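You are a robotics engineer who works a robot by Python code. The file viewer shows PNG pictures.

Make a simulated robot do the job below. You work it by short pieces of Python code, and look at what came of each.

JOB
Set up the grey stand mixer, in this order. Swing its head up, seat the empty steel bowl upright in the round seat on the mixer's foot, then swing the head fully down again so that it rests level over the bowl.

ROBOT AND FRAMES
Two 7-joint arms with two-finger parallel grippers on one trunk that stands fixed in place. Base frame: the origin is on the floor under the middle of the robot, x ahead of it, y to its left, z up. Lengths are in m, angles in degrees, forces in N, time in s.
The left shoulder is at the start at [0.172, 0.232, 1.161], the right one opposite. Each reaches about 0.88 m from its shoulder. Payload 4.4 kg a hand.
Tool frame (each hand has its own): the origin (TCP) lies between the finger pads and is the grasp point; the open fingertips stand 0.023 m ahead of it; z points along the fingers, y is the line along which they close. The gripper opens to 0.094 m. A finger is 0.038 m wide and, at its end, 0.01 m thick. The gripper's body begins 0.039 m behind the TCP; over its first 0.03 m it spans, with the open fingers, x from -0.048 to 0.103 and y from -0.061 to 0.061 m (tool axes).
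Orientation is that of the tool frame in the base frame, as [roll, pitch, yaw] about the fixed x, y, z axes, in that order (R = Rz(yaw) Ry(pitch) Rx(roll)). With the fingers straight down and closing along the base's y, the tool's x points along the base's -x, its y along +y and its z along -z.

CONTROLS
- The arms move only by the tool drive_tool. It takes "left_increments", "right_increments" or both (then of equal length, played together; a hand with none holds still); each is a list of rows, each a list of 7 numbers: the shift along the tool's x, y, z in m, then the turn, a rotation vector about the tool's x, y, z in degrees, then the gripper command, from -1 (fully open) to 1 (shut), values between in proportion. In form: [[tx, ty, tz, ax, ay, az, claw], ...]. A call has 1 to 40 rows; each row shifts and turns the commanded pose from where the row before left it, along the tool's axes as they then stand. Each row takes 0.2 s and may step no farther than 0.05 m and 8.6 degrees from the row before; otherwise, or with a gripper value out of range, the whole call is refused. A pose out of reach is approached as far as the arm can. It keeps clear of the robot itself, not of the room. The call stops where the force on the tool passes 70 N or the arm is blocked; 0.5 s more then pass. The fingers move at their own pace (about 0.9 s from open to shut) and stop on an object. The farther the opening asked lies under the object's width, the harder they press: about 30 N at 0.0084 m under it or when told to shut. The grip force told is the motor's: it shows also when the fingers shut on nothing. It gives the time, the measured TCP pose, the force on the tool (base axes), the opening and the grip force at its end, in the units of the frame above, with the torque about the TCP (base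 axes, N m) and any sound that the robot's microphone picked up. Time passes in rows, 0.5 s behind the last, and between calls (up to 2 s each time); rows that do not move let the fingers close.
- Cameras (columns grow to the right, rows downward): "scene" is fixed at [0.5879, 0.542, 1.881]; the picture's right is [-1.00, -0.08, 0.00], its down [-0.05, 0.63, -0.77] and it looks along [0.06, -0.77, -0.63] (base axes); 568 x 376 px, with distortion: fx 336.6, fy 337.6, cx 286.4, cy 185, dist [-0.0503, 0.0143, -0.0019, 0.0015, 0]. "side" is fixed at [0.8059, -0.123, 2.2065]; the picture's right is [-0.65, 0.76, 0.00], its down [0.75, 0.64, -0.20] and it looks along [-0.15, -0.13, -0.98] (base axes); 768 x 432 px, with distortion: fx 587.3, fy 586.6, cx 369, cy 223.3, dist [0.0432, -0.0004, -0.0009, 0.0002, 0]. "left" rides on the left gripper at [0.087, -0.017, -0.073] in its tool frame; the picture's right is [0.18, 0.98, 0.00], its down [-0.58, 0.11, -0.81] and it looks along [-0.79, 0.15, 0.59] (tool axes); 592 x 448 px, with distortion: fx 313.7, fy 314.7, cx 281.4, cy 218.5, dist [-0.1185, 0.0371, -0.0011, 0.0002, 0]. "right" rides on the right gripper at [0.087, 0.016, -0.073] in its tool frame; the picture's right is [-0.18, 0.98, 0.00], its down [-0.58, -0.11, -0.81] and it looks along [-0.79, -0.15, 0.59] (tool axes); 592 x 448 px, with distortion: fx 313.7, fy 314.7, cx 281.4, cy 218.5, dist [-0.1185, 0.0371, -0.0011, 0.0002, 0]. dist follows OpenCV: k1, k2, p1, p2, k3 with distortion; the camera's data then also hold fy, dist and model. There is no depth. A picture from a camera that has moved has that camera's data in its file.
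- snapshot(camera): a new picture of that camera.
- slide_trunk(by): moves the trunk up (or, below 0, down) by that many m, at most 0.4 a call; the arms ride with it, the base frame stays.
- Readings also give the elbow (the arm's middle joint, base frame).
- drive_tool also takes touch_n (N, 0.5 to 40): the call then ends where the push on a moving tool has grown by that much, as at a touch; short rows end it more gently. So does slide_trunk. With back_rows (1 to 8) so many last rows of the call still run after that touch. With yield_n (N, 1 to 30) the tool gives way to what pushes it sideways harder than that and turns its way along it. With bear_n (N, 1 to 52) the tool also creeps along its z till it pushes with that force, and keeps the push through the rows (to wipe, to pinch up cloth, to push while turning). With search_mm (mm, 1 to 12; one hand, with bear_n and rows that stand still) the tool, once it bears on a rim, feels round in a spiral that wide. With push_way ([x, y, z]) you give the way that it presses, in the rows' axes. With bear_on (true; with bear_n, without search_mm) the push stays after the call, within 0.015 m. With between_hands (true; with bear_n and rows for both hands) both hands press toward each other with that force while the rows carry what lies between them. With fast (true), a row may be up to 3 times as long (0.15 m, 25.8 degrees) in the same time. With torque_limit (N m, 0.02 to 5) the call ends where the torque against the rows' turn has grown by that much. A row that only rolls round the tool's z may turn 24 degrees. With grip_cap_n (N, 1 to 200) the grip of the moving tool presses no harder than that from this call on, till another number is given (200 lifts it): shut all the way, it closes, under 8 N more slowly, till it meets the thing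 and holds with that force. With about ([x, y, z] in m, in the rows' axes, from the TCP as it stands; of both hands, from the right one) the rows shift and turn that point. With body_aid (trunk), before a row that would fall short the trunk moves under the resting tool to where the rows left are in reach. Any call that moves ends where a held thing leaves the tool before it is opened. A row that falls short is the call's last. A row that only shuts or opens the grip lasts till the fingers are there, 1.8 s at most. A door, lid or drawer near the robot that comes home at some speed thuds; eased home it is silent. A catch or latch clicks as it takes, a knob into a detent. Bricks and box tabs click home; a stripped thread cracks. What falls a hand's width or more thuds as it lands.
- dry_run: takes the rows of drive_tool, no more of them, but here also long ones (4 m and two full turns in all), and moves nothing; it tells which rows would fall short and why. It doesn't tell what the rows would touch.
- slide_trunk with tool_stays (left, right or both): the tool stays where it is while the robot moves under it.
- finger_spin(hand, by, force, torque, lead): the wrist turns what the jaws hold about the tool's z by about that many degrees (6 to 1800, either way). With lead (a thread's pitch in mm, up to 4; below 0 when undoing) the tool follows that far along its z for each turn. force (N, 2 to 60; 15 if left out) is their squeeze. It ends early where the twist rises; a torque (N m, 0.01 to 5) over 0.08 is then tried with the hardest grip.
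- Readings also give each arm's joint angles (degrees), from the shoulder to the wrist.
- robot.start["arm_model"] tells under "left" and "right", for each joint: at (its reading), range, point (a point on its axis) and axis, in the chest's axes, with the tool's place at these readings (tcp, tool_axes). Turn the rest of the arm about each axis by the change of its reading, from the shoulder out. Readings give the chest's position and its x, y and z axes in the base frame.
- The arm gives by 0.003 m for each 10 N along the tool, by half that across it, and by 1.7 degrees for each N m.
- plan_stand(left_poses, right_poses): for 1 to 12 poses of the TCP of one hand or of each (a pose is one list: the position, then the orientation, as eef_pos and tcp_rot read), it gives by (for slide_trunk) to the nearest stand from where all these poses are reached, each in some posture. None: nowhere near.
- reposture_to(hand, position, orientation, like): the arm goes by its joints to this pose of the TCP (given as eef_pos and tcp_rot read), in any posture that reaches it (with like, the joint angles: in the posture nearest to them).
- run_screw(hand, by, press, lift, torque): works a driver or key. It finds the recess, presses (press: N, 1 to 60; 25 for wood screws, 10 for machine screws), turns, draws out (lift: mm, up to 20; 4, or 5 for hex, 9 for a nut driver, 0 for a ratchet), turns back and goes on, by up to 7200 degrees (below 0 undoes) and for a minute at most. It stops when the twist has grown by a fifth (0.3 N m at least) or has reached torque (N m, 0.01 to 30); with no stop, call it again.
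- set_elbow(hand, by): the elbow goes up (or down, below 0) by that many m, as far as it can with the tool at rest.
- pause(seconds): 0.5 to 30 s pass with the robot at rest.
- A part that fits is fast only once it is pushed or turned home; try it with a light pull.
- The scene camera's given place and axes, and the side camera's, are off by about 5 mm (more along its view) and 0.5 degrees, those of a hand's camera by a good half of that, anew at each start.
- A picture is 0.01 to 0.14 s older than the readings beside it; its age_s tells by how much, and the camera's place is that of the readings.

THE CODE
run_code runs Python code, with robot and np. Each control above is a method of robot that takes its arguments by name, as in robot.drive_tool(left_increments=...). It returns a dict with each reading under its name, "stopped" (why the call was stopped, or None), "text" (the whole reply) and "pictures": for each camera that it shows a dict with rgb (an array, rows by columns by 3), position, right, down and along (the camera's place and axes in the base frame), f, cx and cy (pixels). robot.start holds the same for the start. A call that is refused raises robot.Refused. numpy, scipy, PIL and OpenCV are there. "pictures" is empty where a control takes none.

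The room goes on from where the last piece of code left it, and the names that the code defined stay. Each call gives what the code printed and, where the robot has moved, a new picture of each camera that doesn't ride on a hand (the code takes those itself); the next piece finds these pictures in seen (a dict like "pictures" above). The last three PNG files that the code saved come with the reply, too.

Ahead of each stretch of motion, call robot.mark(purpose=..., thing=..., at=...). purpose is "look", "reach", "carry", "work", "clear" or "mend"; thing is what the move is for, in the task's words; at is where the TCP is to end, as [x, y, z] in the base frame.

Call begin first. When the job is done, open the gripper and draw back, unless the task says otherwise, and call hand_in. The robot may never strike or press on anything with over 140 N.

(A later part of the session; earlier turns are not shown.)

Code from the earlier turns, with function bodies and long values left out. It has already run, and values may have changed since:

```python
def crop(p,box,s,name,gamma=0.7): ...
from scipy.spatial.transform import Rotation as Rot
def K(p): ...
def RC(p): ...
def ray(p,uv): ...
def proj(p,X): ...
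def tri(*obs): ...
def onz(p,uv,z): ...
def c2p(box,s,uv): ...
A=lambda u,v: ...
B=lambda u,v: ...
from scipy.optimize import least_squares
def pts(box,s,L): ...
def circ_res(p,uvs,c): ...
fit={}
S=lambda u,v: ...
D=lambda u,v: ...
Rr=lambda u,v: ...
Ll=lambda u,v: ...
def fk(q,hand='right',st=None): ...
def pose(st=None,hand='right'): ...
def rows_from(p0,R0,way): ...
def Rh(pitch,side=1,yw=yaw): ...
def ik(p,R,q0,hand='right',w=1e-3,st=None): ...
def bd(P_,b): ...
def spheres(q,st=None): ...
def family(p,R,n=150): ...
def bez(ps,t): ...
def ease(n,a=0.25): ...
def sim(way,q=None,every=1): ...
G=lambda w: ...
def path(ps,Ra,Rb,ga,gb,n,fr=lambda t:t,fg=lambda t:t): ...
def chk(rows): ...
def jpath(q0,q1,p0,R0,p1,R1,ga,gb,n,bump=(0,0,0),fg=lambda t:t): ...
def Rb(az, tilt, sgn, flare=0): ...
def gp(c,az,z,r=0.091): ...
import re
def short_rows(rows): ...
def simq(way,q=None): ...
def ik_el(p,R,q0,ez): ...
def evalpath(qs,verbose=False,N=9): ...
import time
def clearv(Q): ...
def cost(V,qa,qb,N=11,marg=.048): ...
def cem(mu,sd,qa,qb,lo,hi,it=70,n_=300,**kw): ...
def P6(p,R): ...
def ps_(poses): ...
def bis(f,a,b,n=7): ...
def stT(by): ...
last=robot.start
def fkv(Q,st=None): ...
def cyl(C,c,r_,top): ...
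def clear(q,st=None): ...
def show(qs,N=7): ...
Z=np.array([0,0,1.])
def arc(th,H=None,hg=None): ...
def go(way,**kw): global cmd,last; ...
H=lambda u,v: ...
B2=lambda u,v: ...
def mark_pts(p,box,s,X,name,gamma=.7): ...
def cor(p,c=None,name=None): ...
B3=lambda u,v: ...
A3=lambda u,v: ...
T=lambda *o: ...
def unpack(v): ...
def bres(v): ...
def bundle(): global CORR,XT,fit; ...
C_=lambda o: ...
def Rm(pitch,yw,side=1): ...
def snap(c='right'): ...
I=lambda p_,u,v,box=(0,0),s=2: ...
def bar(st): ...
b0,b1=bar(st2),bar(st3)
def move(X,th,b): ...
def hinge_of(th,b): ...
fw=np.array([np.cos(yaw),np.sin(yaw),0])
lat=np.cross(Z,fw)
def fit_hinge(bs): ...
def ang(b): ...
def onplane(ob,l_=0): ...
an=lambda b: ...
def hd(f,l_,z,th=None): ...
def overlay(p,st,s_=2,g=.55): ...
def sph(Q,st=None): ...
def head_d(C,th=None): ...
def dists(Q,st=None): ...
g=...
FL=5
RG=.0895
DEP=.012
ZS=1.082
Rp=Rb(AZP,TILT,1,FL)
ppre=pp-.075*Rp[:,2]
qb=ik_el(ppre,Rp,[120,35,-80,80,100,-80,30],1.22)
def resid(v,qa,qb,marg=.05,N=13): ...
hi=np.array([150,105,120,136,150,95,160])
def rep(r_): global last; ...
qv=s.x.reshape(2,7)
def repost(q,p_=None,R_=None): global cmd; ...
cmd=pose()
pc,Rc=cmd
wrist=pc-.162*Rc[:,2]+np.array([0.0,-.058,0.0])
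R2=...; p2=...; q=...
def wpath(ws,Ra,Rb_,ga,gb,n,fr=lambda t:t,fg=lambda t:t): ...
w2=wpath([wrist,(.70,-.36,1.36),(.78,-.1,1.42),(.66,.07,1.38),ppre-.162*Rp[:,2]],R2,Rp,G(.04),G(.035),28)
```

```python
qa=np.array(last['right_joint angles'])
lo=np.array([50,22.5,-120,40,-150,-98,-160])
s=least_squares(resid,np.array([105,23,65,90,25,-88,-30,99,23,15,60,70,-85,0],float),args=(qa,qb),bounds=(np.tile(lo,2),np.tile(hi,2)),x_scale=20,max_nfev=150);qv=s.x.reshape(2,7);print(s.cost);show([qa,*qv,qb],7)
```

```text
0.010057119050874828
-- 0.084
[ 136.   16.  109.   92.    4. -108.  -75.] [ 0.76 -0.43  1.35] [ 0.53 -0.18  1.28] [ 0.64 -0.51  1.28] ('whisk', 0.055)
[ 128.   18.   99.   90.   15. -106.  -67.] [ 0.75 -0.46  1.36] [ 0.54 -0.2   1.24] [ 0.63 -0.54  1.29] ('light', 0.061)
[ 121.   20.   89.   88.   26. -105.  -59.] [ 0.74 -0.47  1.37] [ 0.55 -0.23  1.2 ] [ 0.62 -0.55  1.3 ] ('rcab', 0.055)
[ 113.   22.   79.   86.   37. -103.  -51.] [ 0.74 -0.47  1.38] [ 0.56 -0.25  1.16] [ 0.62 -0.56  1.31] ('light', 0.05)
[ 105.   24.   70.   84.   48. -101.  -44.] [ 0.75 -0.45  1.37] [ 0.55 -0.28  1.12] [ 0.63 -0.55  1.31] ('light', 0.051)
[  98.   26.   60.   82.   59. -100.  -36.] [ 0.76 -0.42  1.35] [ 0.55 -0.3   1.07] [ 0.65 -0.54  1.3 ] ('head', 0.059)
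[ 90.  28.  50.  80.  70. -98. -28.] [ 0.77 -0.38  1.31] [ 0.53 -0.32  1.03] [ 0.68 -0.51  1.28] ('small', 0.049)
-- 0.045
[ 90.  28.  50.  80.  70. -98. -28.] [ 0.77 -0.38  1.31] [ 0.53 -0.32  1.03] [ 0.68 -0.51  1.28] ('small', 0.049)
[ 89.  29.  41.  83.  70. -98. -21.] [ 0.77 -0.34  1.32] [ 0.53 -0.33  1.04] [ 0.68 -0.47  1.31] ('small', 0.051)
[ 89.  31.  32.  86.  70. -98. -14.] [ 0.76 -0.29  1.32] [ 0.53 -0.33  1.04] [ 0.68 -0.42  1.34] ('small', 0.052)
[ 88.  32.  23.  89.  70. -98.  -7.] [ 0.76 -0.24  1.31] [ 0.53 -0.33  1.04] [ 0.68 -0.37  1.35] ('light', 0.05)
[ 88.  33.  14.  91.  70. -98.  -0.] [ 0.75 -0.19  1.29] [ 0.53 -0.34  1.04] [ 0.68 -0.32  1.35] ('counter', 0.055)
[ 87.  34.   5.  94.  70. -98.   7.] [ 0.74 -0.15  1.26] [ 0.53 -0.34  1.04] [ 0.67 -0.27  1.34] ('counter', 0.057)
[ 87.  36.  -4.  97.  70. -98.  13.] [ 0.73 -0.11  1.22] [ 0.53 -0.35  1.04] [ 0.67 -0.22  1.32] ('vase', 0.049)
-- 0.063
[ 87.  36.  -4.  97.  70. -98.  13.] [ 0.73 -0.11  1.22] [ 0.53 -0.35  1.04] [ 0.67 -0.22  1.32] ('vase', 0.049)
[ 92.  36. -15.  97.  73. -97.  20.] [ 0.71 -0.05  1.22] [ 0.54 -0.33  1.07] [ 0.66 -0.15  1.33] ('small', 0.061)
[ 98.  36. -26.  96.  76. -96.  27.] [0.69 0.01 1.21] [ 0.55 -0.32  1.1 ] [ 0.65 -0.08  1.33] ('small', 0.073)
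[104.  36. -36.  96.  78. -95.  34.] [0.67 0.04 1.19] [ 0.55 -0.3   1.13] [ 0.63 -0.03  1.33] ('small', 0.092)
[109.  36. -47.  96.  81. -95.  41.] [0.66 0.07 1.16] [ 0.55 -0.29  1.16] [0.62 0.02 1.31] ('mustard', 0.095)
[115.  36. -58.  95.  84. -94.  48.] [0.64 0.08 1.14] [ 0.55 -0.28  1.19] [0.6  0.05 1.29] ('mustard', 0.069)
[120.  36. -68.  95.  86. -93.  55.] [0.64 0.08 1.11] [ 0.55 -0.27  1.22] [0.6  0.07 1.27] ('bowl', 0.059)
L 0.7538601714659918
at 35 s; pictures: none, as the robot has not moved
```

```python
lo=np.array([95,22.5,-120,40,-150,-98,-160])
v=np.clip(qv.ravel(),np.tile(lo,2)+.01,np.tile(hi,2)-.01)
s=least_squares(resid,v,args=(qa,qb),bounds=(np.tile(lo,2),np.tile(hi,2)),x_scale=20,max_nfev=150);qv=s.x.reshape(2,7);print(s.cost);show([qa,*qv,qb],7)
def minclear(a,b): 
    d=dists(np.linspace(a,b,31))[0];k=min(d,key=lambda k:d[k].min());return k,d[k].min()
print(minclear(qa,qv[0]),minclear(qv[0],qv[1]),minclear(qv[1],qb))
if minclear(qa,qv[0])[1]>.04 and minclear(qv[0],qv[1])[1]>.035:
    try: ok=repost(qv[0]);print(ok)
    except robot.Refused as ex: print('refused',ex)
```

```text
0.01110088562677394
-- 0.064
[ 136.   16.  109.   92.    4. -108.  -75.] [ 0.76 -0.43  1.35] [ 0.53 -0.18  1.28] [ 0.64 -0.51  1.28] ('whisk', 0.055)
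[ 129.   17.  101.   90.   15. -106.  -67.] [ 0.76 -0.45  1.36] [ 0.54 -0.2   1.24] [ 0.63 -0.53  1.29] ('light', 0.06)
[ 122.   19.   92.   88.   25. -105.  -59.] [ 0.75 -0.46  1.37] [ 0.55 -0.22  1.21] [ 0.63 -0.54  1.29] ('light', 0.054)
[ 115.   20.   84.   86.   36. -103.  -52.] [ 0.75 -0.46  1.37] [ 0.56 -0.23  1.17] [ 0.63 -0.55  1.3 ] ('light', 0.049)
[ 109.   21.   75.   84.   46. -101.  -44.] [ 0.75 -0.44  1.37] [ 0.56 -0.25  1.13] [ 0.64 -0.54  1.3 ] ('light', 0.049)
[ 102.   23.   67.   82.   57. -100.  -36.] [ 0.76 -0.42  1.35] [ 0.55 -0.27  1.09] [ 0.66 -0.53  1.29] ('head', 0.059)
[ 95.  24.  58.  80.  67. -98. -28.] [ 0.77 -0.39  1.33] [ 0.54 -0.29  1.05] [ 0.68 -0.52  1.28] ('small', 0.048)
-- 0.056
[ 95.  24.  58.  80.  67. -98. -28.] [ 0.77 -0.39  1.33] [ 0.54 -0.29  1.05] [ 0.68 -0.52  1.28] ('small', 0.048)
[ 95.  25.  48.  78.  73. -98. -24.] [ 0.77 -0.33  1.35] [ 0.54 -0.3   1.06] [ 0.7  -0.48  1.31] ('head', 0.049)
[ 95.  27.  38.  76.  79. -98. -20.] [ 0.77 -0.28  1.35] [ 0.54 -0.3   1.07] [ 0.72 -0.43  1.34] ('head', 0.049)
[ 95.  29.  28.  74.  85. -98. -17.] [ 0.77 -0.22  1.34] [ 0.54 -0.3   1.07] [ 0.74 -0.38  1.35] ('light', 0.049)
[ 95.  30.  17.  72.  91. -98. -13.] [ 0.77 -0.17  1.32] [ 0.54 -0.31  1.07] [ 0.76 -0.33  1.35] ('whisk', 0.054)
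[ 95.  32.   7.  69.  97. -98.  -9.] [ 0.77 -0.13  1.29] [ 0.54 -0.31  1.08] [ 0.77 -0.29  1.34] ('whisk', 0.056)
[ 95.  33.  -3.  67. 103. -98.  -5.] [ 0.77 -0.1   1.25] [ 0.54 -0.32  1.08] [ 0.79 -0.25  1.31] ('whisk', 0.059)
-- 0.066
[ 95.  33.  -3.  67. 103. -98.  -5.] [ 0.77 -0.1   1.25] [ 0.54 -0.32  1.08] [ 0.79 -0.25  1.31] ('whisk', 0.059)
[ 99.  34. -14.  72. 100. -97.   5.] [ 0.75 -0.04  1.25] [ 0.55 -0.31  1.1 ] [ 0.76 -0.18  1.34] ('small', 0.076)
[103.  34. -25.  76.  97. -96.  15.] [0.72 0.01 1.24] [ 0.55 -0.3   1.13] [ 0.73 -0.1   1.36] ('small', 0.092)
[108.  35. -36.  81.  94. -95.  25.] [0.69 0.05 1.22] [ 0.55 -0.29  1.15] [ 0.7  -0.04  1.35] ('small', 0.11)
[112.  35. -47.  86.  92. -95.  35.] [0.67 0.07 1.19] [ 0.55 -0.28  1.17] [0.66 0.01 1.33] ('mustard', 0.112)
[116.  35. -58.  90.  89. -94.  45.] [0.65 0.09 1.15] [ 0.55 -0.27  1.2 ] [0.63 0.05 1.31] ('mustard', 0.076)
[120.  36. -68.  95.  86. -93.  55.] [0.64 0.08 1.11] [ 0.55 -0.27  1.22] [0.6  0.07 1.27] ('bowl', 0.059)
L 0.7630735434658876
('small', np.float64(0.047558558141515155)) ('light', np.float64(0.04728170990147556)) ('whisk', np.float64(0.05918067893137734))
time: 38.4
right_eef_pos: [0.7686, -0.3898, 1.3266]
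right_tcp_rot: [31.6, 68.6, 89.3]
right_force: [-0.7, 0.3, -0.3]
right_wrist_torque: [0.03, 0.0, 0.02]
right_grip_width: 0.0402
right_finger_force: 0.1
right_joint angles: [154.3, 35.8, 142.0, 79.7, -46.2, -112.6, -98.0]
right_elbow: [0.4653, -0.2753, 1.3942]
trunk travel left (down, up): [-0.141, 0.247]
chest position: [0.1322, 0.0001, 1.1336]
chest axes: [[0.9195, 0.0, -0.3932], [0.0, 1.0, 0.0001], [0.3932, -0.0001, 0.9195]]
False
at 38 s; pictures: scene, side
```

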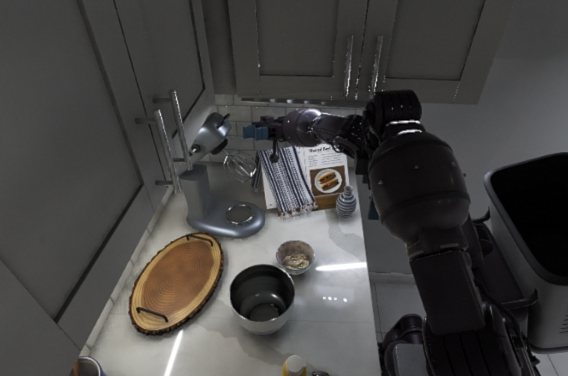

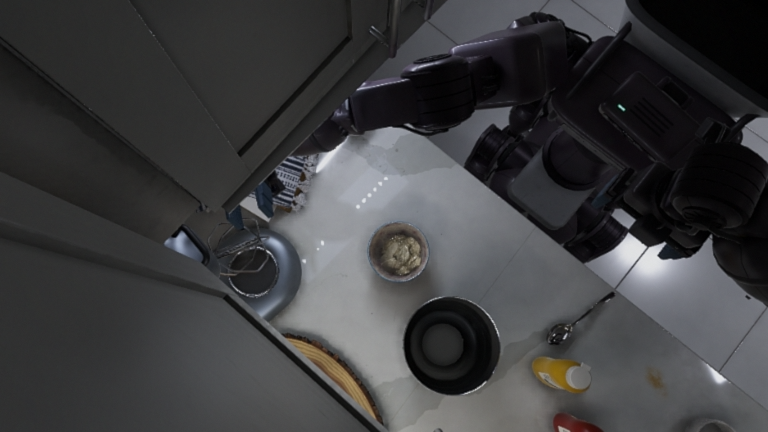

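```python
def camd(Q):
    x,R,ps,ax=fkv(np.atleast_2d(np.array(Q,float)));c=x+R@np.array([.092,.016,-.078])-ps[:,5];a=np.clip(-(c*ax[:,4]).sum(1),.07,.16)
    return np.linalg.norm(c+a[:,None]*ax[:,4],axis=1)
for n_,(a,b) in {'blocked A':(-82.5,-15.3),'last ok B':(-108,-75),'blocked B':(-107.5,-71),'acc C':(-108,-83),'acc D':(-112.6,-98),'rows E':(-91,-31.7),'like1':(-92,-41),'like2':(-98,-28),'bowl':(-93,55),'seat':(-77,43),'x':(-60,-10),'y':(-70,-10)}.items(): print(n_,camd([100,30,0,90,0,a,b]))
qa=np.array(last['right_joint angles']);q=qa
for ez in np.arange(1.39,1.04,-.03):
    q=ik_el(*cmd,q,ez);print(np.round(q),fk(q)[2][3],camd(q),clear(q))
```

```text
blocked A [0.0958]
last ok B [0.1087]
blocked B [0.1054]
acc C [0.1159]
acc D [0.1255]
rows E [0.0895]
like1 [0.0944]
like2 [0.0765]
bowl [0.1206]
seat [0.1251]
x [0.1234]
y [0.1114]
[ 153.   35.  140.   80.  -44. -114.  -96.] [ 0.4688 -0.2677  1.39  ] [0.1232] ('light', 0.024)
[ 148.   29.  131.   80.  -31. -119.  -89.] [ 0.4923 -0.2386  1.36  ] [0.1126] ('head', 0.05)
[ 143.   25.  123.   80.  -19. -122.  -81.] [ 0.5098 -0.2205  1.33  ] [0.1039] ('head', 0.05)
[ 138.   22.  117.   81.   -8. -124.  -73.] [ 0.5235 -0.2092  1.3   ] [0.0957] ('head', 0.05)
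[ 133.   19.  110.   81.    3. -124.  -66.] [ 0.5344 -0.203   1.27  ] [0.0877] ('head', 0.05)
[ 128.   18.  103.   81.   12. -123.  -59.] [ 0.543  -0.2012  1.24  ] [0.08] ('head', 0.05)
[ 123.   17.   97.   81.   22. -122.  -53.] [ 0.5494 -0.2033  1.21  ] [0.0731] ('head', 0.05)
[ 118.   17.   90.   81.   31. -119.  -47.] [ 0.5537 -0.2093  1.18  ] [0.0675] ('head', 0.05)
[ 113.   17.   83.   81.   39. -116.  -42.] [ 0.5559 -0.2195  1.15  ] [0.0641] ('head', 0.05)
[ 108.   18.   76.   81.   48. -112.  -37.] [ 0.5555 -0.2342  1.12  ] [0.0637] ('head', 0.05)
[ 102.   20.   69.   81.   56. -106.  -33.] [ 0.5521 -0.2546  1.09  ] [0.0669] ('head', 0.05)
[ 96.  23.  60.  80.  66. -99. -29.] [ 0.5443 -0.2831  1.06  ] [0.0746] ('small', 0.046)
at 38 s; pictures: none, as the robot has not moved
```

```python
def resid(v,qa,qb,marg=.05,N=13):
    W=np.vstack([qa,v.reshape(-1,7),qb]);ts=np.linspace(0,1,N)
    Q=W[:-1,None]+(W[1:]-W[:-1])[:,None]*ts[:,None];sh_=Q.shape[:2]
    d,x,R=dists(Q.reshape(-1,7));x=x.reshape(*sh_,3);R=R.reshape(*sh_,9)
    dev=np.linalg.norm(x-(x[:,:1]+(x[:,-1:]-x[:,:1])*ts[:,None]),axis=2)
    sink=np.minimum(x[:,:1,2],x[:,-1:,2])-x[...,2]
    return np.r_[np.diff(x,axis=1).ravel(),.05*np.diff(R,axis=1).ravel(),3*np.maximum(0,marg-np.array(list(d.values()))).ravel(),3*np.maximum(0,dev-.12).ravel(),3*np.maximum(0,sink-.02).ravel(),1.5e-4*np.diff(W,axis=0).ravel(),10*np.maximum(0,.1215-camd(Q.reshape(-1,7)))]
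qb=ik_el(ppre,Rp,qb,1.25);print(qb,camd(qb))
lo=np.array([92,18,-120,45,-150,-100,-160]);res_=[]
for v in ([97,20,60,95,60,-55,-60,97,28,0,75,95,-58,40],[97,20,60,85,67,-90,-120,97,28,0,75,95,-55,-60],[97,20,60,110,40,-55,-60,97,35,-10,100,80,-58,40]):
    s=least_squares(resid,np.array(v,float),args=(qa,qb),bounds=(np.tile(lo,2),np.tile(hi,2)),x_scale=20,max_nfev=100);res_.append(s);print(s.cost,np.round(s.x))
qv=min(res_,key=lambda s:s.cost).x.reshape(2,7);show([qa,*qv,qb],7)
W=[qa,*qv,qb];print([(minclear(a,b),camd(np.linspace(a,b,31)).min()) for a,b in zip(W[:-1],W[1:])])
```

```text
[125.021   37.5035 -75.2527  95.175   90.4742 -87.3108  55.0098] [0.1253]
0.05425430225194639 [  93.   23.   68.   76.  118. -100.  -84.   92.   35.  -27.   77.   34.
  -46.  -17.]
0.052416820443910536 [  93.   22.   66.   74.  116. -100. -115.   92.   37.  -42.   91.   11.
  -53.   -4.]
0.054229469943432265 [  93.   23.   68.   76.  118. -100.  -84.   92.   35.  -28.   77.   31.
  -46.  -17.]
-- 0.137
[ 154.   36.  142.   80.  -46. -113.  -98.] [ 0.77 -0.39  1.33] [ 0.46 -0.27  1.39] [ 0.68 -0.52  1.28] ('light', 0.019)
[ 144.   34.  129.   79.  -19. -110. -101.] [ 0.77 -0.48  1.32] [ 0.5  -0.28  1.34] [ 0.66 -0.57  1.25] ('head', 0.049)
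[ 134.   31.  117.   78.    8. -108. -104.] [ 0.76 -0.53  1.34] [ 0.53 -0.28  1.29] [ 0.64 -0.6   1.25] ('book', 0.058)
[ 124.   29.  104.   77.   35. -106. -107.] [ 0.73 -0.54  1.36] [ 0.54 -0.28  1.23] [ 0.64 -0.61  1.25] ('rcab', 0.055)
[ 114.   27.   92.   76.   62. -104. -109.] [ 0.71 -0.52  1.37] [ 0.55 -0.28  1.17] [ 0.65 -0.6   1.25] ('rcab', 0.04)
[ 103.   25.   79.   75.   89. -102. -112.] [ 0.69 -0.48  1.36] [ 0.55 -0.29  1.1 ] [ 0.67 -0.58  1.24] ('rcab', 0.05)
[  93.   22.   66.   74.  116. -100. -115.] [ 0.68 -0.44  1.33] [ 0.54 -0.29  1.04] [ 0.71 -0.54  1.21] ('small', 0.037)
-- 0.12
[  93.   22.   66.   74.  116. -100. -115.] [ 0.68 -0.44  1.33] [ 0.54 -0.29  1.04] [ 0.71 -0.54  1.21] ('small', 0.037)
[ 93.  25.  48.  77.  99. -92. -97.] [ 0.73 -0.34  1.37] [ 0.54 -0.3   1.05] [ 0.71 -0.48  1.29] ('whisk', 0.033)
[ 93.  27.  30.  80.  81. -84. -78.] [ 0.78 -0.24  1.37] [ 0.54 -0.3   1.06] [ 0.71 -0.39  1.34] ('light', 0.043)
[ 93.  30.  12.  82.  64. -77. -59.] [ 0.82 -0.16  1.34] [ 0.54 -0.31  1.06] [ 0.72 -0.29  1.36] ('small', 0.047)
[ 93.  32.  -6.  85.  46. -69. -41.] [ 0.84 -0.1   1.3 ] [ 0.54 -0.31  1.06] [ 0.71 -0.19  1.34] ('small', 0.048)
[ 92.  35. -24.  88.  28. -61. -22.] [ 0.86 -0.05  1.25] [ 0.54 -0.32  1.06] [ 0.71 -0.11  1.28] ('small', 0.051)
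[ 92.  37. -42.  91.  11. -53.  -4.] [0.85 0.   1.18] [ 0.54 -0.33  1.06] [ 0.7  -0.05  1.19] ('small', 0.056)
-- 0.049
[ 92.  37. -42.  91.  11. -53.  -4.] [0.85 0.   1.18] [ 0.54 -0.33  1.06] [ 0.7  -0.05  1.19] ('small', 0.056)
[ 98.  37. -48.  91.  24. -59.   6.] [0.82 0.04 1.17] [ 0.54 -0.32  1.09] [ 0.68 -0.02  1.21] ('small', 0.069)
[103.  37. -53.  92.  37. -65.  16.] [0.79 0.07 1.16] [ 0.55 -0.31  1.12] [0.66 0.   1.23] ('bowl', 0.069)
[109.  37. -59.  93.  51. -70.  26.] [0.76 0.09 1.14] [ 0.55 -0.3   1.15] [0.64 0.03 1.24] ('bowl', 0.073)
[114.  37. -64.  94.  64. -76.  35.] [0.72 0.1  1.13] [ 0.55 -0.29  1.19] [0.63 0.05 1.25] ('bowl', 0.073)
[120.  37. -70.  94.  77. -82.  45.] [0.68 0.09 1.12] [ 0.55 -0.28  1.22] [0.61 0.06 1.26] ('bowl', 0.064)
[125.  38. -75.  95.  90. -87.  55.] [0.64 0.08 1.11] [ 0.54 -0.27  1.25] [0.6  0.07 1.27] ('bowl', 0.061)
L 1.1433573720931232
[(('light', np.float64(0.01852957341416274)), np.float64(0.12553003322854073)), (('light', np.float64(0.025004093801309052)), np.float64(0.12021612870075751)), (('small', np.float64(0.05643047474481015)), np.float64(0.1207122873269709))]
at 38 s; pictures: none, as the robot has not moved
```

```python
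def resid(v,qa,qb,marg=.052,N=15):
    W=np.vstack([qa,v.reshape(-1,7),qb]);ts=np.linspace(0,1,N)
    Q=W[:-1,None]+(W[1:]-W[:-1])[:,None]*ts[:,None];sh_=Q.shape[:2]
    d,x,R=dists(Q.reshape(-1,7));x=x.reshape(*sh_,3);R=R.reshape(*sh_,9)
    dev=np.linalg.norm(x-(x[:,:1]+(x[:,-1:]-x[:,:1])*ts[:,None]),axis=2)
    sink=np.minimum(x[:,:1,2],x[:,-1:,2])-x[...,2]
    return np.r_[np.diff(x,axis=1).ravel(),.05*np.diff(R,axis=1).ravel(),5*np.maximum(0,marg-np.array(list(d.values()))[:,2:]).ravel(),3*np.maximum(0,dev-.13).ravel(),3*np.maximum(0,sink-.02).ravel(),1.5e-4*np.diff(W,axis=0).ravel(),10*np.maximum(0,.1215-camd(Q.reshape(-1,7)))]
rng=np.random.default_rng(3);res_=[];t0=time.time()
for base in ([97,20,60,95,60,-55,-60,97,28,0,75,95,-58,40],[140,22,115,92,-20,-55,-60,97,20,60,95,60,-55,0,97,30,0,78,95,-72,55]):
  k=len(base)//7
  for i in range(7):
    v=np.clip(np.array(base,float)+(i>0)*rng.normal(size=7*k)*np.tile([3,3,8,8,20,8,30],k),np.tile(lo,k)+.1,np.tile(hi,k)-.1)
    s=least_squares(resid,v,args=(qa,qb),bounds=(np.tile(lo,k),np.tile(hi,k)),x_scale=20,max_nfev=50);res_.append(s);print(round(s.cost,4),np.round(s.x).astype(int).tolist(),round(time.time()-t0))
for k in (14,21):
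    qv=min([s for s in res_ if len(s.x)==k],key=lambda s:s.cost).x.reshape(-1,7);show([qa,*qv,qb],5)
    W=[qa,*qv,qb];print([(minclear(a,b),camd(np.linspace(a,b,31)).min()) for a,b in zip(W[:-1],W[1:])])
```

```text
0.0621 [93, 24, 67, 79, 112, -100, -82, 104, 21, -49, 64, -6, -46, -19] 1
0.0658 [92, 24, 65, 78, 116, -100, -82, 92, 37, -39, 75, 34, -47, -18] 2
0.0617 [94, 23, 68, 80, 110, -100, -83, 105, 19, -48, 62, -6, -47, -19] 3
0.0618 [93, 24, 68, 80, 110, -100, -82, 105, 19, -49, 61, -7, -46, -20] 4
0.0619 [93, 24, 67, 80, 109, -100, -83, 105, 18, -46, 61, 0, -47, -19] 4
0.0658 [92, 24, 65, 78, 116, -100, -82, 92, 37, -39, 75, 34, -47, -18] 5
0.0619 [94, 23, 68, 80, 110, -100, -82, 105, 19, -48, 62, -6, -47, -21] 6
0.027 [98, 26, 70, 74, 69, -100, -82, 92, 27, 38, 87, 50, -100, -103, 92, 38, -35, 76, 112, -51, -7] 8
0.0308 [113, 18, 84, 89, 12, -100, -82, 92, 27, 45, 87, 49, -100, -108, 92, 37, -35, 76, 103, -52, -6] 10
0.0208 [98, 29, 65, 67, 25, -45, -21, 92, 28, 60, 86, 47, -100, 81, 92, 33, -2, 71, 96, -100, 63] 11
0.0342 [128, 19, 107, 104, 29, -49, -26, 92, 26, 66, 86, 52, -96, 84, 92, 33, 1, 72, 90, -100, 62] 13
0.0342 [128, 19, 107, 104, 29, -49, -27, 92, 26, 66, 86, 52, -94, 84, 92, 32, 3, 72, 87, -100, 62] 15
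0.0277 [99, 26, 70, 75, 66, -100, -82, 92, 27, 39, 87, 50, -100, -104, 92, 37, -34, 74, 118, -51, -7] 16
0.0307 [113, 18, 83, 89, 13, -100, -82, 92, 27, 44, 87, 48, -100, -107, 92, 37, -39, 73, 119, -52, -6] 18
-- 0.144
[ 154.   36.  142.   80.  -46. -113.  -98.] [ 0.77 -0.39  1.33] [ 0.46 -0.27  1.39] [ 0.68 -0.52  1.28] ('light', 0.019)
[ 139.   33.  123.   80.   -7. -109.  -94.] [ 0.76 -0.52  1.32] [ 0.51 -0.28  1.32] [ 0.64 -0.59  1.24] ('book', 0.054)
[ 124.   30.  105.   80.   32. -106.  -90.] [ 0.72 -0.56  1.35] [ 0.54 -0.28  1.23] [ 0.62 -0.62  1.24] ('book', 0.055)
[ 109.   27.   86.   80.   71. -103.  -86.] [ 0.69 -0.52  1.37] [ 0.55 -0.29  1.14] [ 0.63 -0.61  1.25] ('rcab', 0.046)
[  94.   23.   68.   80.  110. -100.  -83.] [ 0.66 -0.45  1.34] [ 0.54 -0.29  1.04] [ 0.67 -0.56  1.22] ('small', 0.044)
-- 0.133
[  94.   23.   68.   80.  110. -100.  -83.] [ 0.66 -0.45  1.34] [ 0.54 -0.29  1.04] [ 0.67 -0.56  1.22] ('small', 0.044)
[ 96.  22.  39.  75.  81. -87. -67.] [ 0.79 -0.25  1.38] [ 0.55 -0.27  1.07] [ 0.74 -0.4   1.33] ('light', 0.041)
[ 99.  21.  10.  71.  52. -73. -51.] [ 0.87 -0.08  1.33] [ 0.55 -0.24  1.08] [ 0.76 -0.2   1.36] ('small', 0.052)
[102.  20. -19.  66.  23. -60. -35.] [0.91 0.03 1.26] [ 0.55 -0.21  1.1 ] [ 0.76 -0.03  1.31] ('small', 0.053)
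[105.  19. -48.  62.  -6. -47. -19.] [0.9  0.12 1.2 ] [ 0.55 -0.19  1.1 ] [0.75 0.08 1.19] ('small', 0.051)
-- 0.054
[105.  19. -48.  62.  -6. -47. -19.] [0.9  0.12 1.2 ] [ 0.55 -0.19  1.1 ] [0.75 0.08 1.19] ('small', 0.051)
[110.  24. -55.  70.  18. -57.  -1.] [0.86 0.14 1.2 ] [ 0.56 -0.21  1.14] [0.71 0.09 1.23] ('small', 0.089)
[115.  28. -62.  78.  42. -67.  18.] [0.8  0.14 1.18] [ 0.55 -0.23  1.18] [0.67 0.09 1.26] ('bowl', 0.099)
[120.  33. -69.  87.  66. -77.  36.] [0.73 0.13 1.14] [ 0.55 -0.25  1.21] [0.63 0.09 1.27] ('mustard', 0.073)
[125.  38. -75.  95.  90. -87.  55.] [0.64 0.08 1.11] [ 0.54 -0.27  1.25] [0.6  0.07 1.27] ('bowl', 0.061)
L 1.3096358802480548
[(('light', np.float64(0.01852957341416274)), np.float64(0.12172341706022695)), (('whisk', np.float64(0.028190507584761708)), np.float64(0.119219038754114)), (('small', np.float64(0.051429026347412)), np.float64(0.11995873889843489))]
-- 0.132
[ 154.   36.  142.   80.  -46. -113.  -98.] [ 0.77 -0.39  1.33] [ 0.46 -0.27  1.39] [ 0.68 -0.52  1.28] ('light', 0.019)
[140.  34. 123.  76. -28. -96. -79.] [ 0.8  -0.53  1.28] [ 0.51 -0.29  1.32] [ 0.65 -0.6   1.26] ('head', 0.067)
[126.  33. 104.  73. -11. -79. -59.] [ 0.8  -0.63  1.29] [ 0.54 -0.3   1.25] [ 0.64 -0.63  1.28] ('book', 0.051)
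[112.  31.  84.  70.   7. -62. -40.] [ 0.81 -0.65  1.31] [ 0.55 -0.31  1.17] [ 0.66 -0.62  1.28] ('book', 0.072)
[ 98.  29.  65.  67.  25. -45. -21.] [ 0.86 -0.61  1.3 ] [ 0.54 -0.32  1.08] [ 0.71 -0.57  1.25] ('book', 0.052)
-- 0.016
[ 98.  29.  65.  67.  25. -45. -21.] [ 0.86 -0.61  1.3 ] [ 0.54 -0.32  1.08] [ 0.71 -0.57  1.25] ('book', 0.052)
[ 96.  29.  64.  72.  30. -59.   5.] [ 0.85 -0.58  1.3 ] [ 0.54 -0.32  1.07] [ 0.69 -0.57  1.26] ('whisk', 0.054)
[ 95.  28.  63.  76.  36. -73.  30.] [ 0.82 -0.54  1.3 ] [ 0.54 -0.32  1.06] [ 0.67 -0.57  1.27] ('book', 0.061)
[ 93.  28.  62.  81.  41. -86.  56.] [ 0.8 -0.5  1.3] [ 0.54 -0.32  1.05] [ 0.65 -0.57  1.27] ('head', 0.051)
[  92.   28.   60.   86.   47. -100.   81.] [ 0.76 -0.47  1.29] [ 0.53 -0.32  1.05] [ 0.63 -0.56  1.28] ('small', 0.057)
-- 0.063
[  92.   28.   60.   86.   47. -100.   81.] [ 0.76 -0.47  1.29] [ 0.53 -0.32  1.05] [ 0.63 -0.56  1.28] ('small', 0.057)
[  92.   29.   45.   82.   59. -100.   77.] [ 0.78 -0.37  1.32] [ 0.54 -0.32  1.05] [ 0.67 -0.49  1.32] ('light', 0.053)
[  92.   30.   29.   79.   72. -100.   72.] [ 0.78 -0.27  1.32] [ 0.54 -0.32  1.06] [ 0.71 -0.41  1.34] ('light', 0.052)
[  92.   32.   14.   75.   84. -100.   67.] [ 0.78 -0.18  1.28] [ 0.54 -0.32  1.06] [ 0.75 -0.33  1.34] ('whisk', 0.052)
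[  92.   33.   -2.   71.   96. -100.   63.] [ 0.77 -0.11  1.23] [ 0.54 -0.32  1.06] [ 0.78 -0.26  1.3 ] ('whisk', 0.055)
-- 0.082
[  92.   33.   -2.   71.   96. -100.   63.] [ 0.77 -0.11  1.23] [ 0.54 -0.32  1.06] [ 0.78 -0.26  1.3 ] ('whisk', 0.055)
[100.  34. -20.  77.  95. -97.  61.] [ 0.73 -0.02  1.24] [ 0.55 -0.31  1.11] [ 0.74 -0.14  1.35] ('small', 0.082)
[109.  35. -38.  83.  93. -94.  59.] [0.69 0.05 1.22] [ 0.55 -0.29  1.16] [ 0.68 -0.03  1.35] ('vase', 0.111)
[117.  36. -57.  89.  92. -90.  57.] [0.66 0.09 1.17] [ 0.55 -0.28  1.21] [0.63 0.04 1.32] ('mustard', 0.087)
[125.  38. -75.  95.  90. -87.  55.] [0.64 0.08 1.11] [ 0.54 -0.27  1.25] [0.6  0.07 1.27] ('bowl', 0.061)
L 1.220894212799379
[(('light', np.float64(0.01852957341416274)), np.float64(0.12053136022383065)), (('whisk', np.float64(0.050881433609161704)), np.float64(0.12105446252582897)), (('light', np.float64(0.05040550242875545)), np.float64(0.12183805787228155)), (('whisk', np.float64(0.05455001171951564)), np.float64(0.12183805787228155))]
at 38 s; pictures: none, as the robot has not moved
```

```python
gc=np.array([(x,y,z) for x in (.078,.106) for y in (.002,.03) for z in (-.064,-.094)]+[(.04+.05*t,.016*t,-.11+.025*t) for t in np.linspace(0,1,5)])
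def col_d(C): return bd((C-b0)@np.c_[fw,lat,Z],([.215,-.05,-.3],[.31,.05,-.043]))
for az in (65,70,75,80):
  for tilt in (15,20):
    p_=gp(fit['seat'],az,ZS-DEP,RG);R_=Rb(az,tilt,-1,FL);X=p_+g@R_.T;Xc=p_+gc@R_.T
    q=ik_el(p_,R_,[120,65,-90,50,100,-80,-150],1.24)
    print(az,tilt,R_[:,2],'whisk',[float(round(head_d(X+dz*Z)[1].min(),3)) for dz in (0,.02,.04)],'cam-head',[float(round(head_d(Xc+dz*Z)[0].min(),3)) for dz in (0,.02,.04)],'col',col_d(Xc).min().round(3),'rim',round(X[:,2].min()-ZS,3),np.round(q))
TILT=15;AZP=110
Rp=Rb(AZP,TILT,-1,FL);pp=gp(fit['rim'],AZP,fit['rim'][2]-DEP,RG);ppre=pp-.085*Rp[:,2]
qb=ik_el(ppre,Rp,[120,35,-80,80,100,-80,-130],1.23);print(ppre,qb,clear(qb))
lo=np.array([93,20,-120,45,-150,-100,-160]);res_=[]
for i in range(4):
    k=2;v=np.clip(np.array([95,24,58,80,67,-98,-115,95,33,-3,67,103,-98,-120.])+(i>0)*rng.normal(size=7*k)*np.tile([3,3,8,8,20,8,10],k),np.tile(lo,k)+.1,np.tile(hi,k)-.1)
    s=least_squares(resid,v,args=(qa,qb),bounds=(np.tile(lo,k),np.tile(hi,k)),x_scale=20,max_nfev=80);res_.append(s);print(round(s.cost,4),np.round(s.x).astype(int).tolist())
qv=min(res_,key=lambda s:s.cost).x.reshape(-1,7);show([qa,*qv,qb],7)
W=[qa,*qv,qb];print([(minclear(a,b),camd(np.linspace(a,b,31)).min()) for a,b in zip(W[:-1],W[1:])])
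print('alternatives at via1');p_,R_=fk(qv[0])[:2];q=qv[0]
for ez in np.arange(1.06,1.41,.04):
    q=ik_el(p_,R_,q,ez);print(np.round(q),fk(q)[2][3],camd(q),clear(q))
```

```text
65 15 [ 0.199  -0.1857 -0.9623] whisk [0.018, 0.012, 0.01] cam-head [0.027, 0.013, -0.002] col 0.029 rim 0.009 [ 123.   51. -106.   45.  104.  -77. -137.]
65 20 [ 0.2754 -0.2188 -0.9361] whisk [0.018, 0.012, 0.01] cam-head [0.03, 0.015, 0.001] col 0.038 rim 0.004 [ 122.   54. -102.   52.   97.  -75. -132.]
70 15 [ 0.2144 -0.1676 -0.9623] whisk [0.016, 0.011, 0.009] cam-head [0.031, 0.017, 0.003] col 0.031 rim 0.009 [ 122.   53. -102.   50.  101.  -77. -139.]
70 20 [ 0.2934 -0.1939 -0.9361] whisk [0.016, 0.011, 0.009] cam-head [0.034, 0.02, 0.006] col 0.041 rim 0.004 [ 122.   56. -100.   56.   95.  -74. -135.]
75 15 [ 0.2282 -0.1483 -0.9623] whisk [0.013, 0.01, 0.007] cam-head [0.036, 0.022, 0.01] col 0.034 rim 0.009 [ 122.   56. -100.   54.  100.  -77. -142.]
75 20 [ 0.3092 -0.1676 -0.9361] whisk [0.013, 0.01, 0.007] cam-head [0.039, 0.025, 0.013] col 0.045 rim 0.004 [ 121.   58.  -98.   60.   94.  -73. -138.]
80 15 [ 0.2403 -0.1279 -0.9623] whisk [0.01, 0.008, 0.004] cam-head [0.042, 0.029, 0.018] col 0.04 rim 0.009 [ 121.   58.  -98.   58.   99.  -76. -145.]
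80 20 [ 0.3226 -0.14   -0.9361] whisk [0.01, 0.008, 0.004] cam-head [0.045, 0.032, 0.02] col 0.05 rim 0.004 [ 121.   60.  -96.   63.   94.  -72. -141.]
[0.6515 0.093  1.123 ] [ 122.3582   33.4369  -69.6317   90.2454   86.4392  -94.8614 -117.3207] ('mustard', 0.06)
0.0373 [93, 24, 67, 78, 104, -100, -108, 93, 33, -15, 73, 98, -100, -82]
0.0373 [93, 24, 67, 78, 104, -100, -108, 93, 33, -15, 73, 98, -100, -82]
0.0282 [93, 24, 66, 76, 99, -100, -156, 93, 34, -17, 76, 118, -100, -140]
0.0373 [93, 24, 67, 78, 104, -100, -108, 93, 33, -15, 73, 98, -100, -82]
-- 0.145
[ 154.   36.  142.   80.  -46. -113.  -98.] [ 0.77 -0.39  1.33] [ 0.46 -0.27  1.39] [ 0.68 -0.52  1.28] ('light', 0.019)
[ 144.   34.  129.   79.  -22. -110. -108.] [ 0.77 -0.48  1.31] [ 0.5  -0.28  1.34] [ 0.66 -0.57  1.25] ('head', 0.051)
[ 134.   32.  117.   79.    2. -108. -117.] [ 0.76 -0.54  1.32] [ 0.53 -0.28  1.29] [ 0.64 -0.61  1.25] ('book', 0.05)
[ 124.   30.  104.   78.   27. -106. -127.] [ 0.74 -0.56  1.35] [ 0.54 -0.29  1.23] [ 0.63 -0.62  1.25] ('book', 0.062)
[ 114.   28.   91.   77.   51. -104. -136.] [ 0.72 -0.53  1.36] [ 0.55 -0.29  1.17] [ 0.63 -0.62  1.25] ('rcab', 0.05)
[ 103.   26.   79.   77.   75. -102. -146.] [ 0.71 -0.49  1.36] [ 0.55 -0.3   1.11] [ 0.66 -0.59  1.25] ('book', 0.054)
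[  93.   24.   66.   76.   99. -100. -156.] [ 0.7  -0.43  1.33] [ 0.54 -0.3   1.04] [ 0.69 -0.56  1.22] ('small', 0.046)
-- 0.091
[  93.   24.   66.   76.   99. -100. -156.] [ 0.7  -0.43  1.33] [ 0.54 -0.3   1.04] [ 0.69 -0.56  1.22] ('small', 0.046)
[  93.   26.   52.   76.  103. -100. -153.] [ 0.71 -0.36  1.36] [ 0.54 -0.3   1.05] [ 0.7  -0.5   1.28] ('light', 0.048)
[  93.   27.   38.   76.  106. -100. -150.] [ 0.71 -0.28  1.37] [ 0.54 -0.31  1.06] [ 0.72 -0.44  1.32] ('light', 0.036)
[  93.   29.   24.   76.  109. -100. -148.] [ 0.71 -0.21  1.36] [ 0.54 -0.31  1.06] [ 0.73 -0.37  1.34] ('small', 0.052)
[  93.   31.   10.   76.  112. -100. -145.] [ 0.7  -0.14  1.32] [ 0.54 -0.31  1.06] [ 0.75 -0.29  1.34] ('small', 0.052)
[  93.   32.   -3.   76.  115. -100. -142.] [ 0.7  -0.08  1.27] [ 0.54 -0.31  1.07] [ 0.76 -0.22  1.32] ('small', 0.051)
[  93.   34.  -17.   76.  118. -100. -140.] [ 0.69 -0.04  1.21] [ 0.54 -0.32  1.07] [ 0.76 -0.16  1.28] ('small', 0.051)
-- 0.043
[  93.   34.  -17.   76.  118. -100. -140.] [ 0.69 -0.04  1.21] [ 0.54 -0.32  1.07] [ 0.76 -0.16  1.28] ('small', 0.051)
[  98.   34.  -26.   79.  113.  -99. -136.] [0.68 0.01 1.2 ] [ 0.55 -0.3   1.09] [ 0.74 -0.1   1.3 ] ('small', 0.064)
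[ 103.   34.  -35.   81.  108.  -98. -132.] [0.66 0.04 1.19] [ 0.55 -0.29  1.12] [ 0.71 -0.05  1.31] ('small', 0.082)
[ 108.   34.  -43.   83.  102.  -97. -129.] [0.65 0.07 1.17] [ 0.55 -0.28  1.15] [ 0.68 -0.    1.31] ('mustard', 0.104)
[ 113.   34.  -52.   86.   97.  -97. -125.] [0.65 0.08 1.15] [ 0.55 -0.27  1.18] [0.66 0.04 1.31] ('mustard', 0.078)
[ 117.   33.  -61.   88.   92.  -96. -121.] [0.65 0.09 1.14] [ 0.55 -0.26  1.2 ] [0.63 0.07 1.3 ] ('mustard', 0.063)
[ 122.   33.  -70.   90.   86.  -95. -117.] [0.65 0.09 1.12] [ 0.55 -0.25  1.23] [0.61 0.09 1.28] ('mustard', 0.06)
L 0.9660312624045208
[(('light', np.float64(0.01852957341416274)), np.float64(0.12553003322854073)), (('light', np.float64(0.0359633309839838)), np.float64(0.16398557010163448)), (('small', np.float64(0.05126349849659816)), np.float64(0.15356622474331516))]
alternatives at via1
[  97.   23.   71.   76.   95. -104. -155.] [ 0.5441 -0.2849  1.06  ] [0.1679] ('small', 0.044)
[ 104.   21.   81.   76.   84. -113. -155.] [ 0.553  -0.2604  1.1   ] [0.1611] ('book', 0.048)
[ 111.   20.   91.   76.   75. -121. -157.] [ 0.5561 -0.2456  1.14  ] [0.1551] ('book', 0.048)
[ 118.   21.  100.   76.   64. -128. -160.] [ 0.5546 -0.2383  1.18  ] [0.1496] ('book', 0.048)
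[ 124.   23.  109.   76.   52. -134. -165.] [ 0.5489 -0.2379  1.22  ] [0.1448] ('book', 0.048)
[ 131.   25.  118.   76.   37. -140. -173.] [ 0.5388 -0.2448  1.26  ] [0.1408] ('book', 0.047)
[ 137.   30.  127.   76.   17. -144. -186.] [ 0.5233 -0.2605  1.3   ] [0.1377] ('book', 0.047)
[ 144.   36.  138.   76.   -9. -144. -203.] [ 0.4997 -0.2892  1.34  ] [0.1362] ('book', 0.047)
[ 153.   49.  156.   75.  -48. -136. -227.] [ 0.4522 -0.356   1.38  ] [0.1396] ('light', 0.007)
at 38 s; pictures: none, as the robot has not moved
```

```python
def swivel(q,dj3):
    p_,R_=fk(q)[:2];t=q[2]+dj3
    def f(v):
        x,Rx,_,_=fk(v);return np.r_[p_-x,0.3*Rot.from_matrix(R_@Rx.T).as_rotvec(),1e-3*(v[2]-t)]
    return least_squares(f,np.array(q,float),x_scale=50).x
lo=np.array([94,20,-120,45,-150,-96,-155]);hi2=hi.copy();hi2[4]=88
L_,H_=np.tile(lo,2),np.r_[hi2,hi]
s=least_squares(resid,np.clip(qv.ravel(),L_+.1,H_-.1),args=(qa,qb),bounds=(L_,H_),x_scale=20,max_nfev=80);qv=s.x.reshape(2,7);show([qa,*qv],5)
W=[qa,*qv,qb];mc=[minclear(a,b) for a,b in zip(W[:-1],W[1:])];print(mc)
for dj in (-15,-8,8,15):
    q=swivel(qv[0],dj);print(dj,np.round(q),minclear(qa+(q-qa)*.15,q))
```

```text
-- 0.145
[ 154.   36.  142.   80.  -46. -113.  -98.] [ 0.77 -0.39  1.33] [ 0.46 -0.27  1.39] [ 0.68 -0.52  1.28] ('light', 0.019)
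[ 139.   33.  123.   79.  -13. -108. -112.] [ 0.77 -0.51  1.31] [ 0.51 -0.28  1.32] [ 0.65 -0.59  1.24] ('book', 0.048)
[ 124.   30.  105.   79.   21. -104. -126.] [ 0.75 -0.56  1.33] [ 0.54 -0.28  1.23] [ 0.62 -0.62  1.25] ('book', 0.059)
[ 109.   26.   86.   79.   54. -100. -141.] [ 0.73 -0.52  1.35] [ 0.55 -0.29  1.14] [ 0.64 -0.6   1.25] ('rcab', 0.057)
[  94.   23.   67.   78.   88.  -96. -155.] [ 0.73 -0.44  1.33] [ 0.54 -0.29  1.05] [ 0.68 -0.55  1.23] ('small', 0.043)
-- 0.093
[  94.   23.   67.   78.   88.  -96. -155.] [ 0.73 -0.44  1.33] [ 0.54 -0.29  1.05] [ 0.68 -0.55  1.23] ('small', 0.043)
[  94.   26.   46.   77.   96.  -96. -152.] [ 0.73 -0.32  1.37] [ 0.54 -0.3   1.06] [ 0.71 -0.47  1.31] ('head', 0.036)
[  94.   28.   25.   76.  104.  -96. -148.] [ 0.72 -0.2   1.37] [ 0.54 -0.3   1.07] [ 0.73 -0.36  1.35] ('light', 0.049)
[  94.   30.    4.   75.  112.  -96. -145.] [ 0.71 -0.1   1.32] [ 0.54 -0.3   1.07] [ 0.75 -0.25  1.34] ('small', 0.05)
[  94.   33.  -17.   74.  120.  -96. -142.] [ 0.7  -0.03  1.23] [ 0.54 -0.31  1.07] [ 0.77 -0.16  1.29] ('small', 0.049)
L 0.7869006095551514
[('light', np.float64(0.01852957341416274)), ('light', np.float64(0.030052151198624547)), ('small', np.float64(0.04927290327149459))]
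-15 [  83.   30.   52.   78.  103.  -82. -156.] ('counter', np.float64(0.02625831253091298))
-8 [  88.   26.   59.   78.   96.  -89. -155.] ('book', np.float64(0.0358161862722566))
8 [ 100.   21.   75.   78.   80. -103. -156.] ('head', np.float64(0.039212047557010944))
15 [ 105.   20.   82.   78.   73. -109. -157.] ('head', np.float64(0.037186446801480234))
at 38 s; pictures: none, as the robot has not moved
```

```python
try: ok=repost(qv[0]);print(ok)
except robot.Refused as ex: print('refused',ex)
```

```text
refused it found no way there; nothing moved
at 38 s; pictures: scene, side
```

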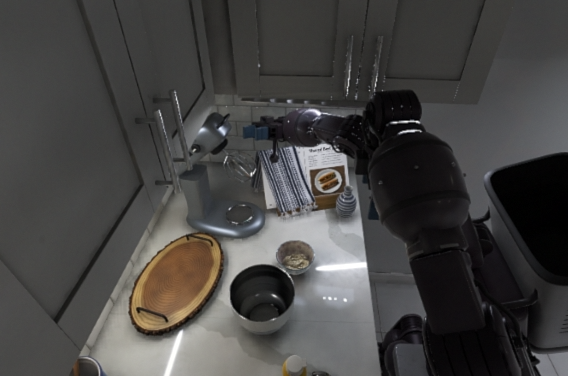

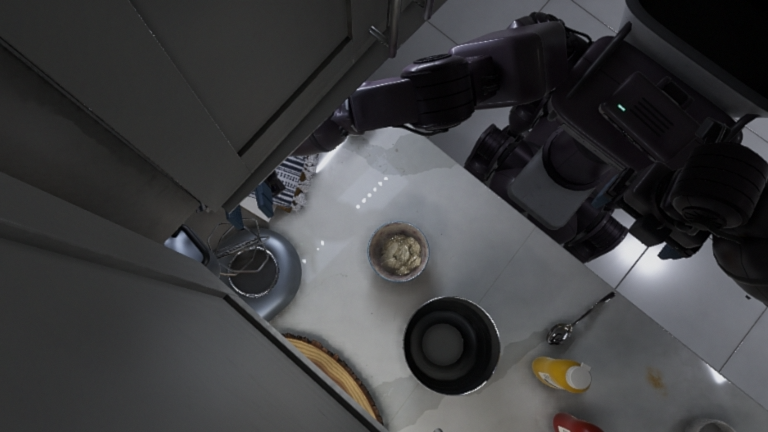

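```python
cmd=pose();pc,Rc=cmd;qa=np.array(last['right_joint angles'])
def qway(qs,ns,g_=None):
    out=[]
    for a,b,n_ in zip(qs[:-1],qs[1:],ns):
        x,R,_,_=fkv(np.linspace(a,b,n_+1)[1:]);out+=[(x[i],R[i],G(.04)) for i in range(n_)]
    return out
t0=time.time();rng=np.random.default_rng(5);log=[]
for i in range(14):
    q1=np.array([rng.uniform(60,100),rng.uniform(40,65),rng.uniform(60,130),rng.uniform(50,80),rng.uniform(-60,0),-70,-150])
    w=qway([qa,q1],[14]);q1s=simq(w)[-1]
    q2=q1s.copy();q2[0]=rng.uniform(70,120);q2[2]=rng.uniform(-20,70);q2[4]-=rng.uniform(0,60)
    w+=qway([q1s,q2],[12]);q2s=simq(w)[-1];q3=q2s.copy();q3[1]=-15
    w+=qway([q2s,q3],[14]);Q=simq(w)
    try: s,t=short_rows(rows_from(*cmd,w))
    except robot.Refused as ex: print(ex);continue
    print(np.round(Q[s[0]-1]) if s else ('ok',np.round(Q[-1])),s[:1],re.findall(r'\(row \d+: ([^;]*; short by [\d.]+ m)',t))
print(time.time()-t0)
crop(snap('side'),(420,0,768,290),3.5,'a.png',.5)
```

```text
('ok', array([  93.,  -10.,   25.,   59.,  -73.,  -62., -154.])) [] []
('ok', array([  94.,  -10.,   31.,   56.,  -55.,  -87., -151.])) [] []
[  93.   -5.   71.   52.  -58.  -58. -164.] [38] ["the arm would meet the robot's body; short by 0.031 m"]
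('ok', array([  64.,   -5.,   25.,   77.,  -14.,  -68., -159.])) [] []
('ok', array([  86.,   -8.,   -9.,   60.,  -77.,  -63., -170.])) [] []
('ok', array([  94.,   -7.,   13.,   60.,  -42.,  -66., -165.])) [] []
('ok', array([ 116.,   -1.,  -13.,   76.,  -81.,  -78., -169.])) [] []
('ok', array([  94.,   -8.,   12.,   70.,  -78.,  -57., -163.])) [] []
('ok', array([  80.,   -7.,    8.,   61.,  -74.,  -67., -165.])) [] []
('ok', array([  99.,   -8.,   36.,   78.,  -15.,  -71., -159.])) [] []
[ 118.   -5.   -0.   67.  -60.  -68. -156.] [40] ["the arm would meet the robot's body; short by 0.02 m"]
('ok', array([  81.,  -12.,   59.,   77.,  -26.,  -68., -166.])) [] []
[ 113.   -6.   19.   52.  -88.  -51. -169.] [38] ["the arm would meet the robot's body; short by 0.008 m"]
('ok', array([  85.,  -10.,   18.,   53.,  -35.,  -64., -166.])) [] []
7.11667013168335
at 38 s; pictures: scene, side, a.png
```

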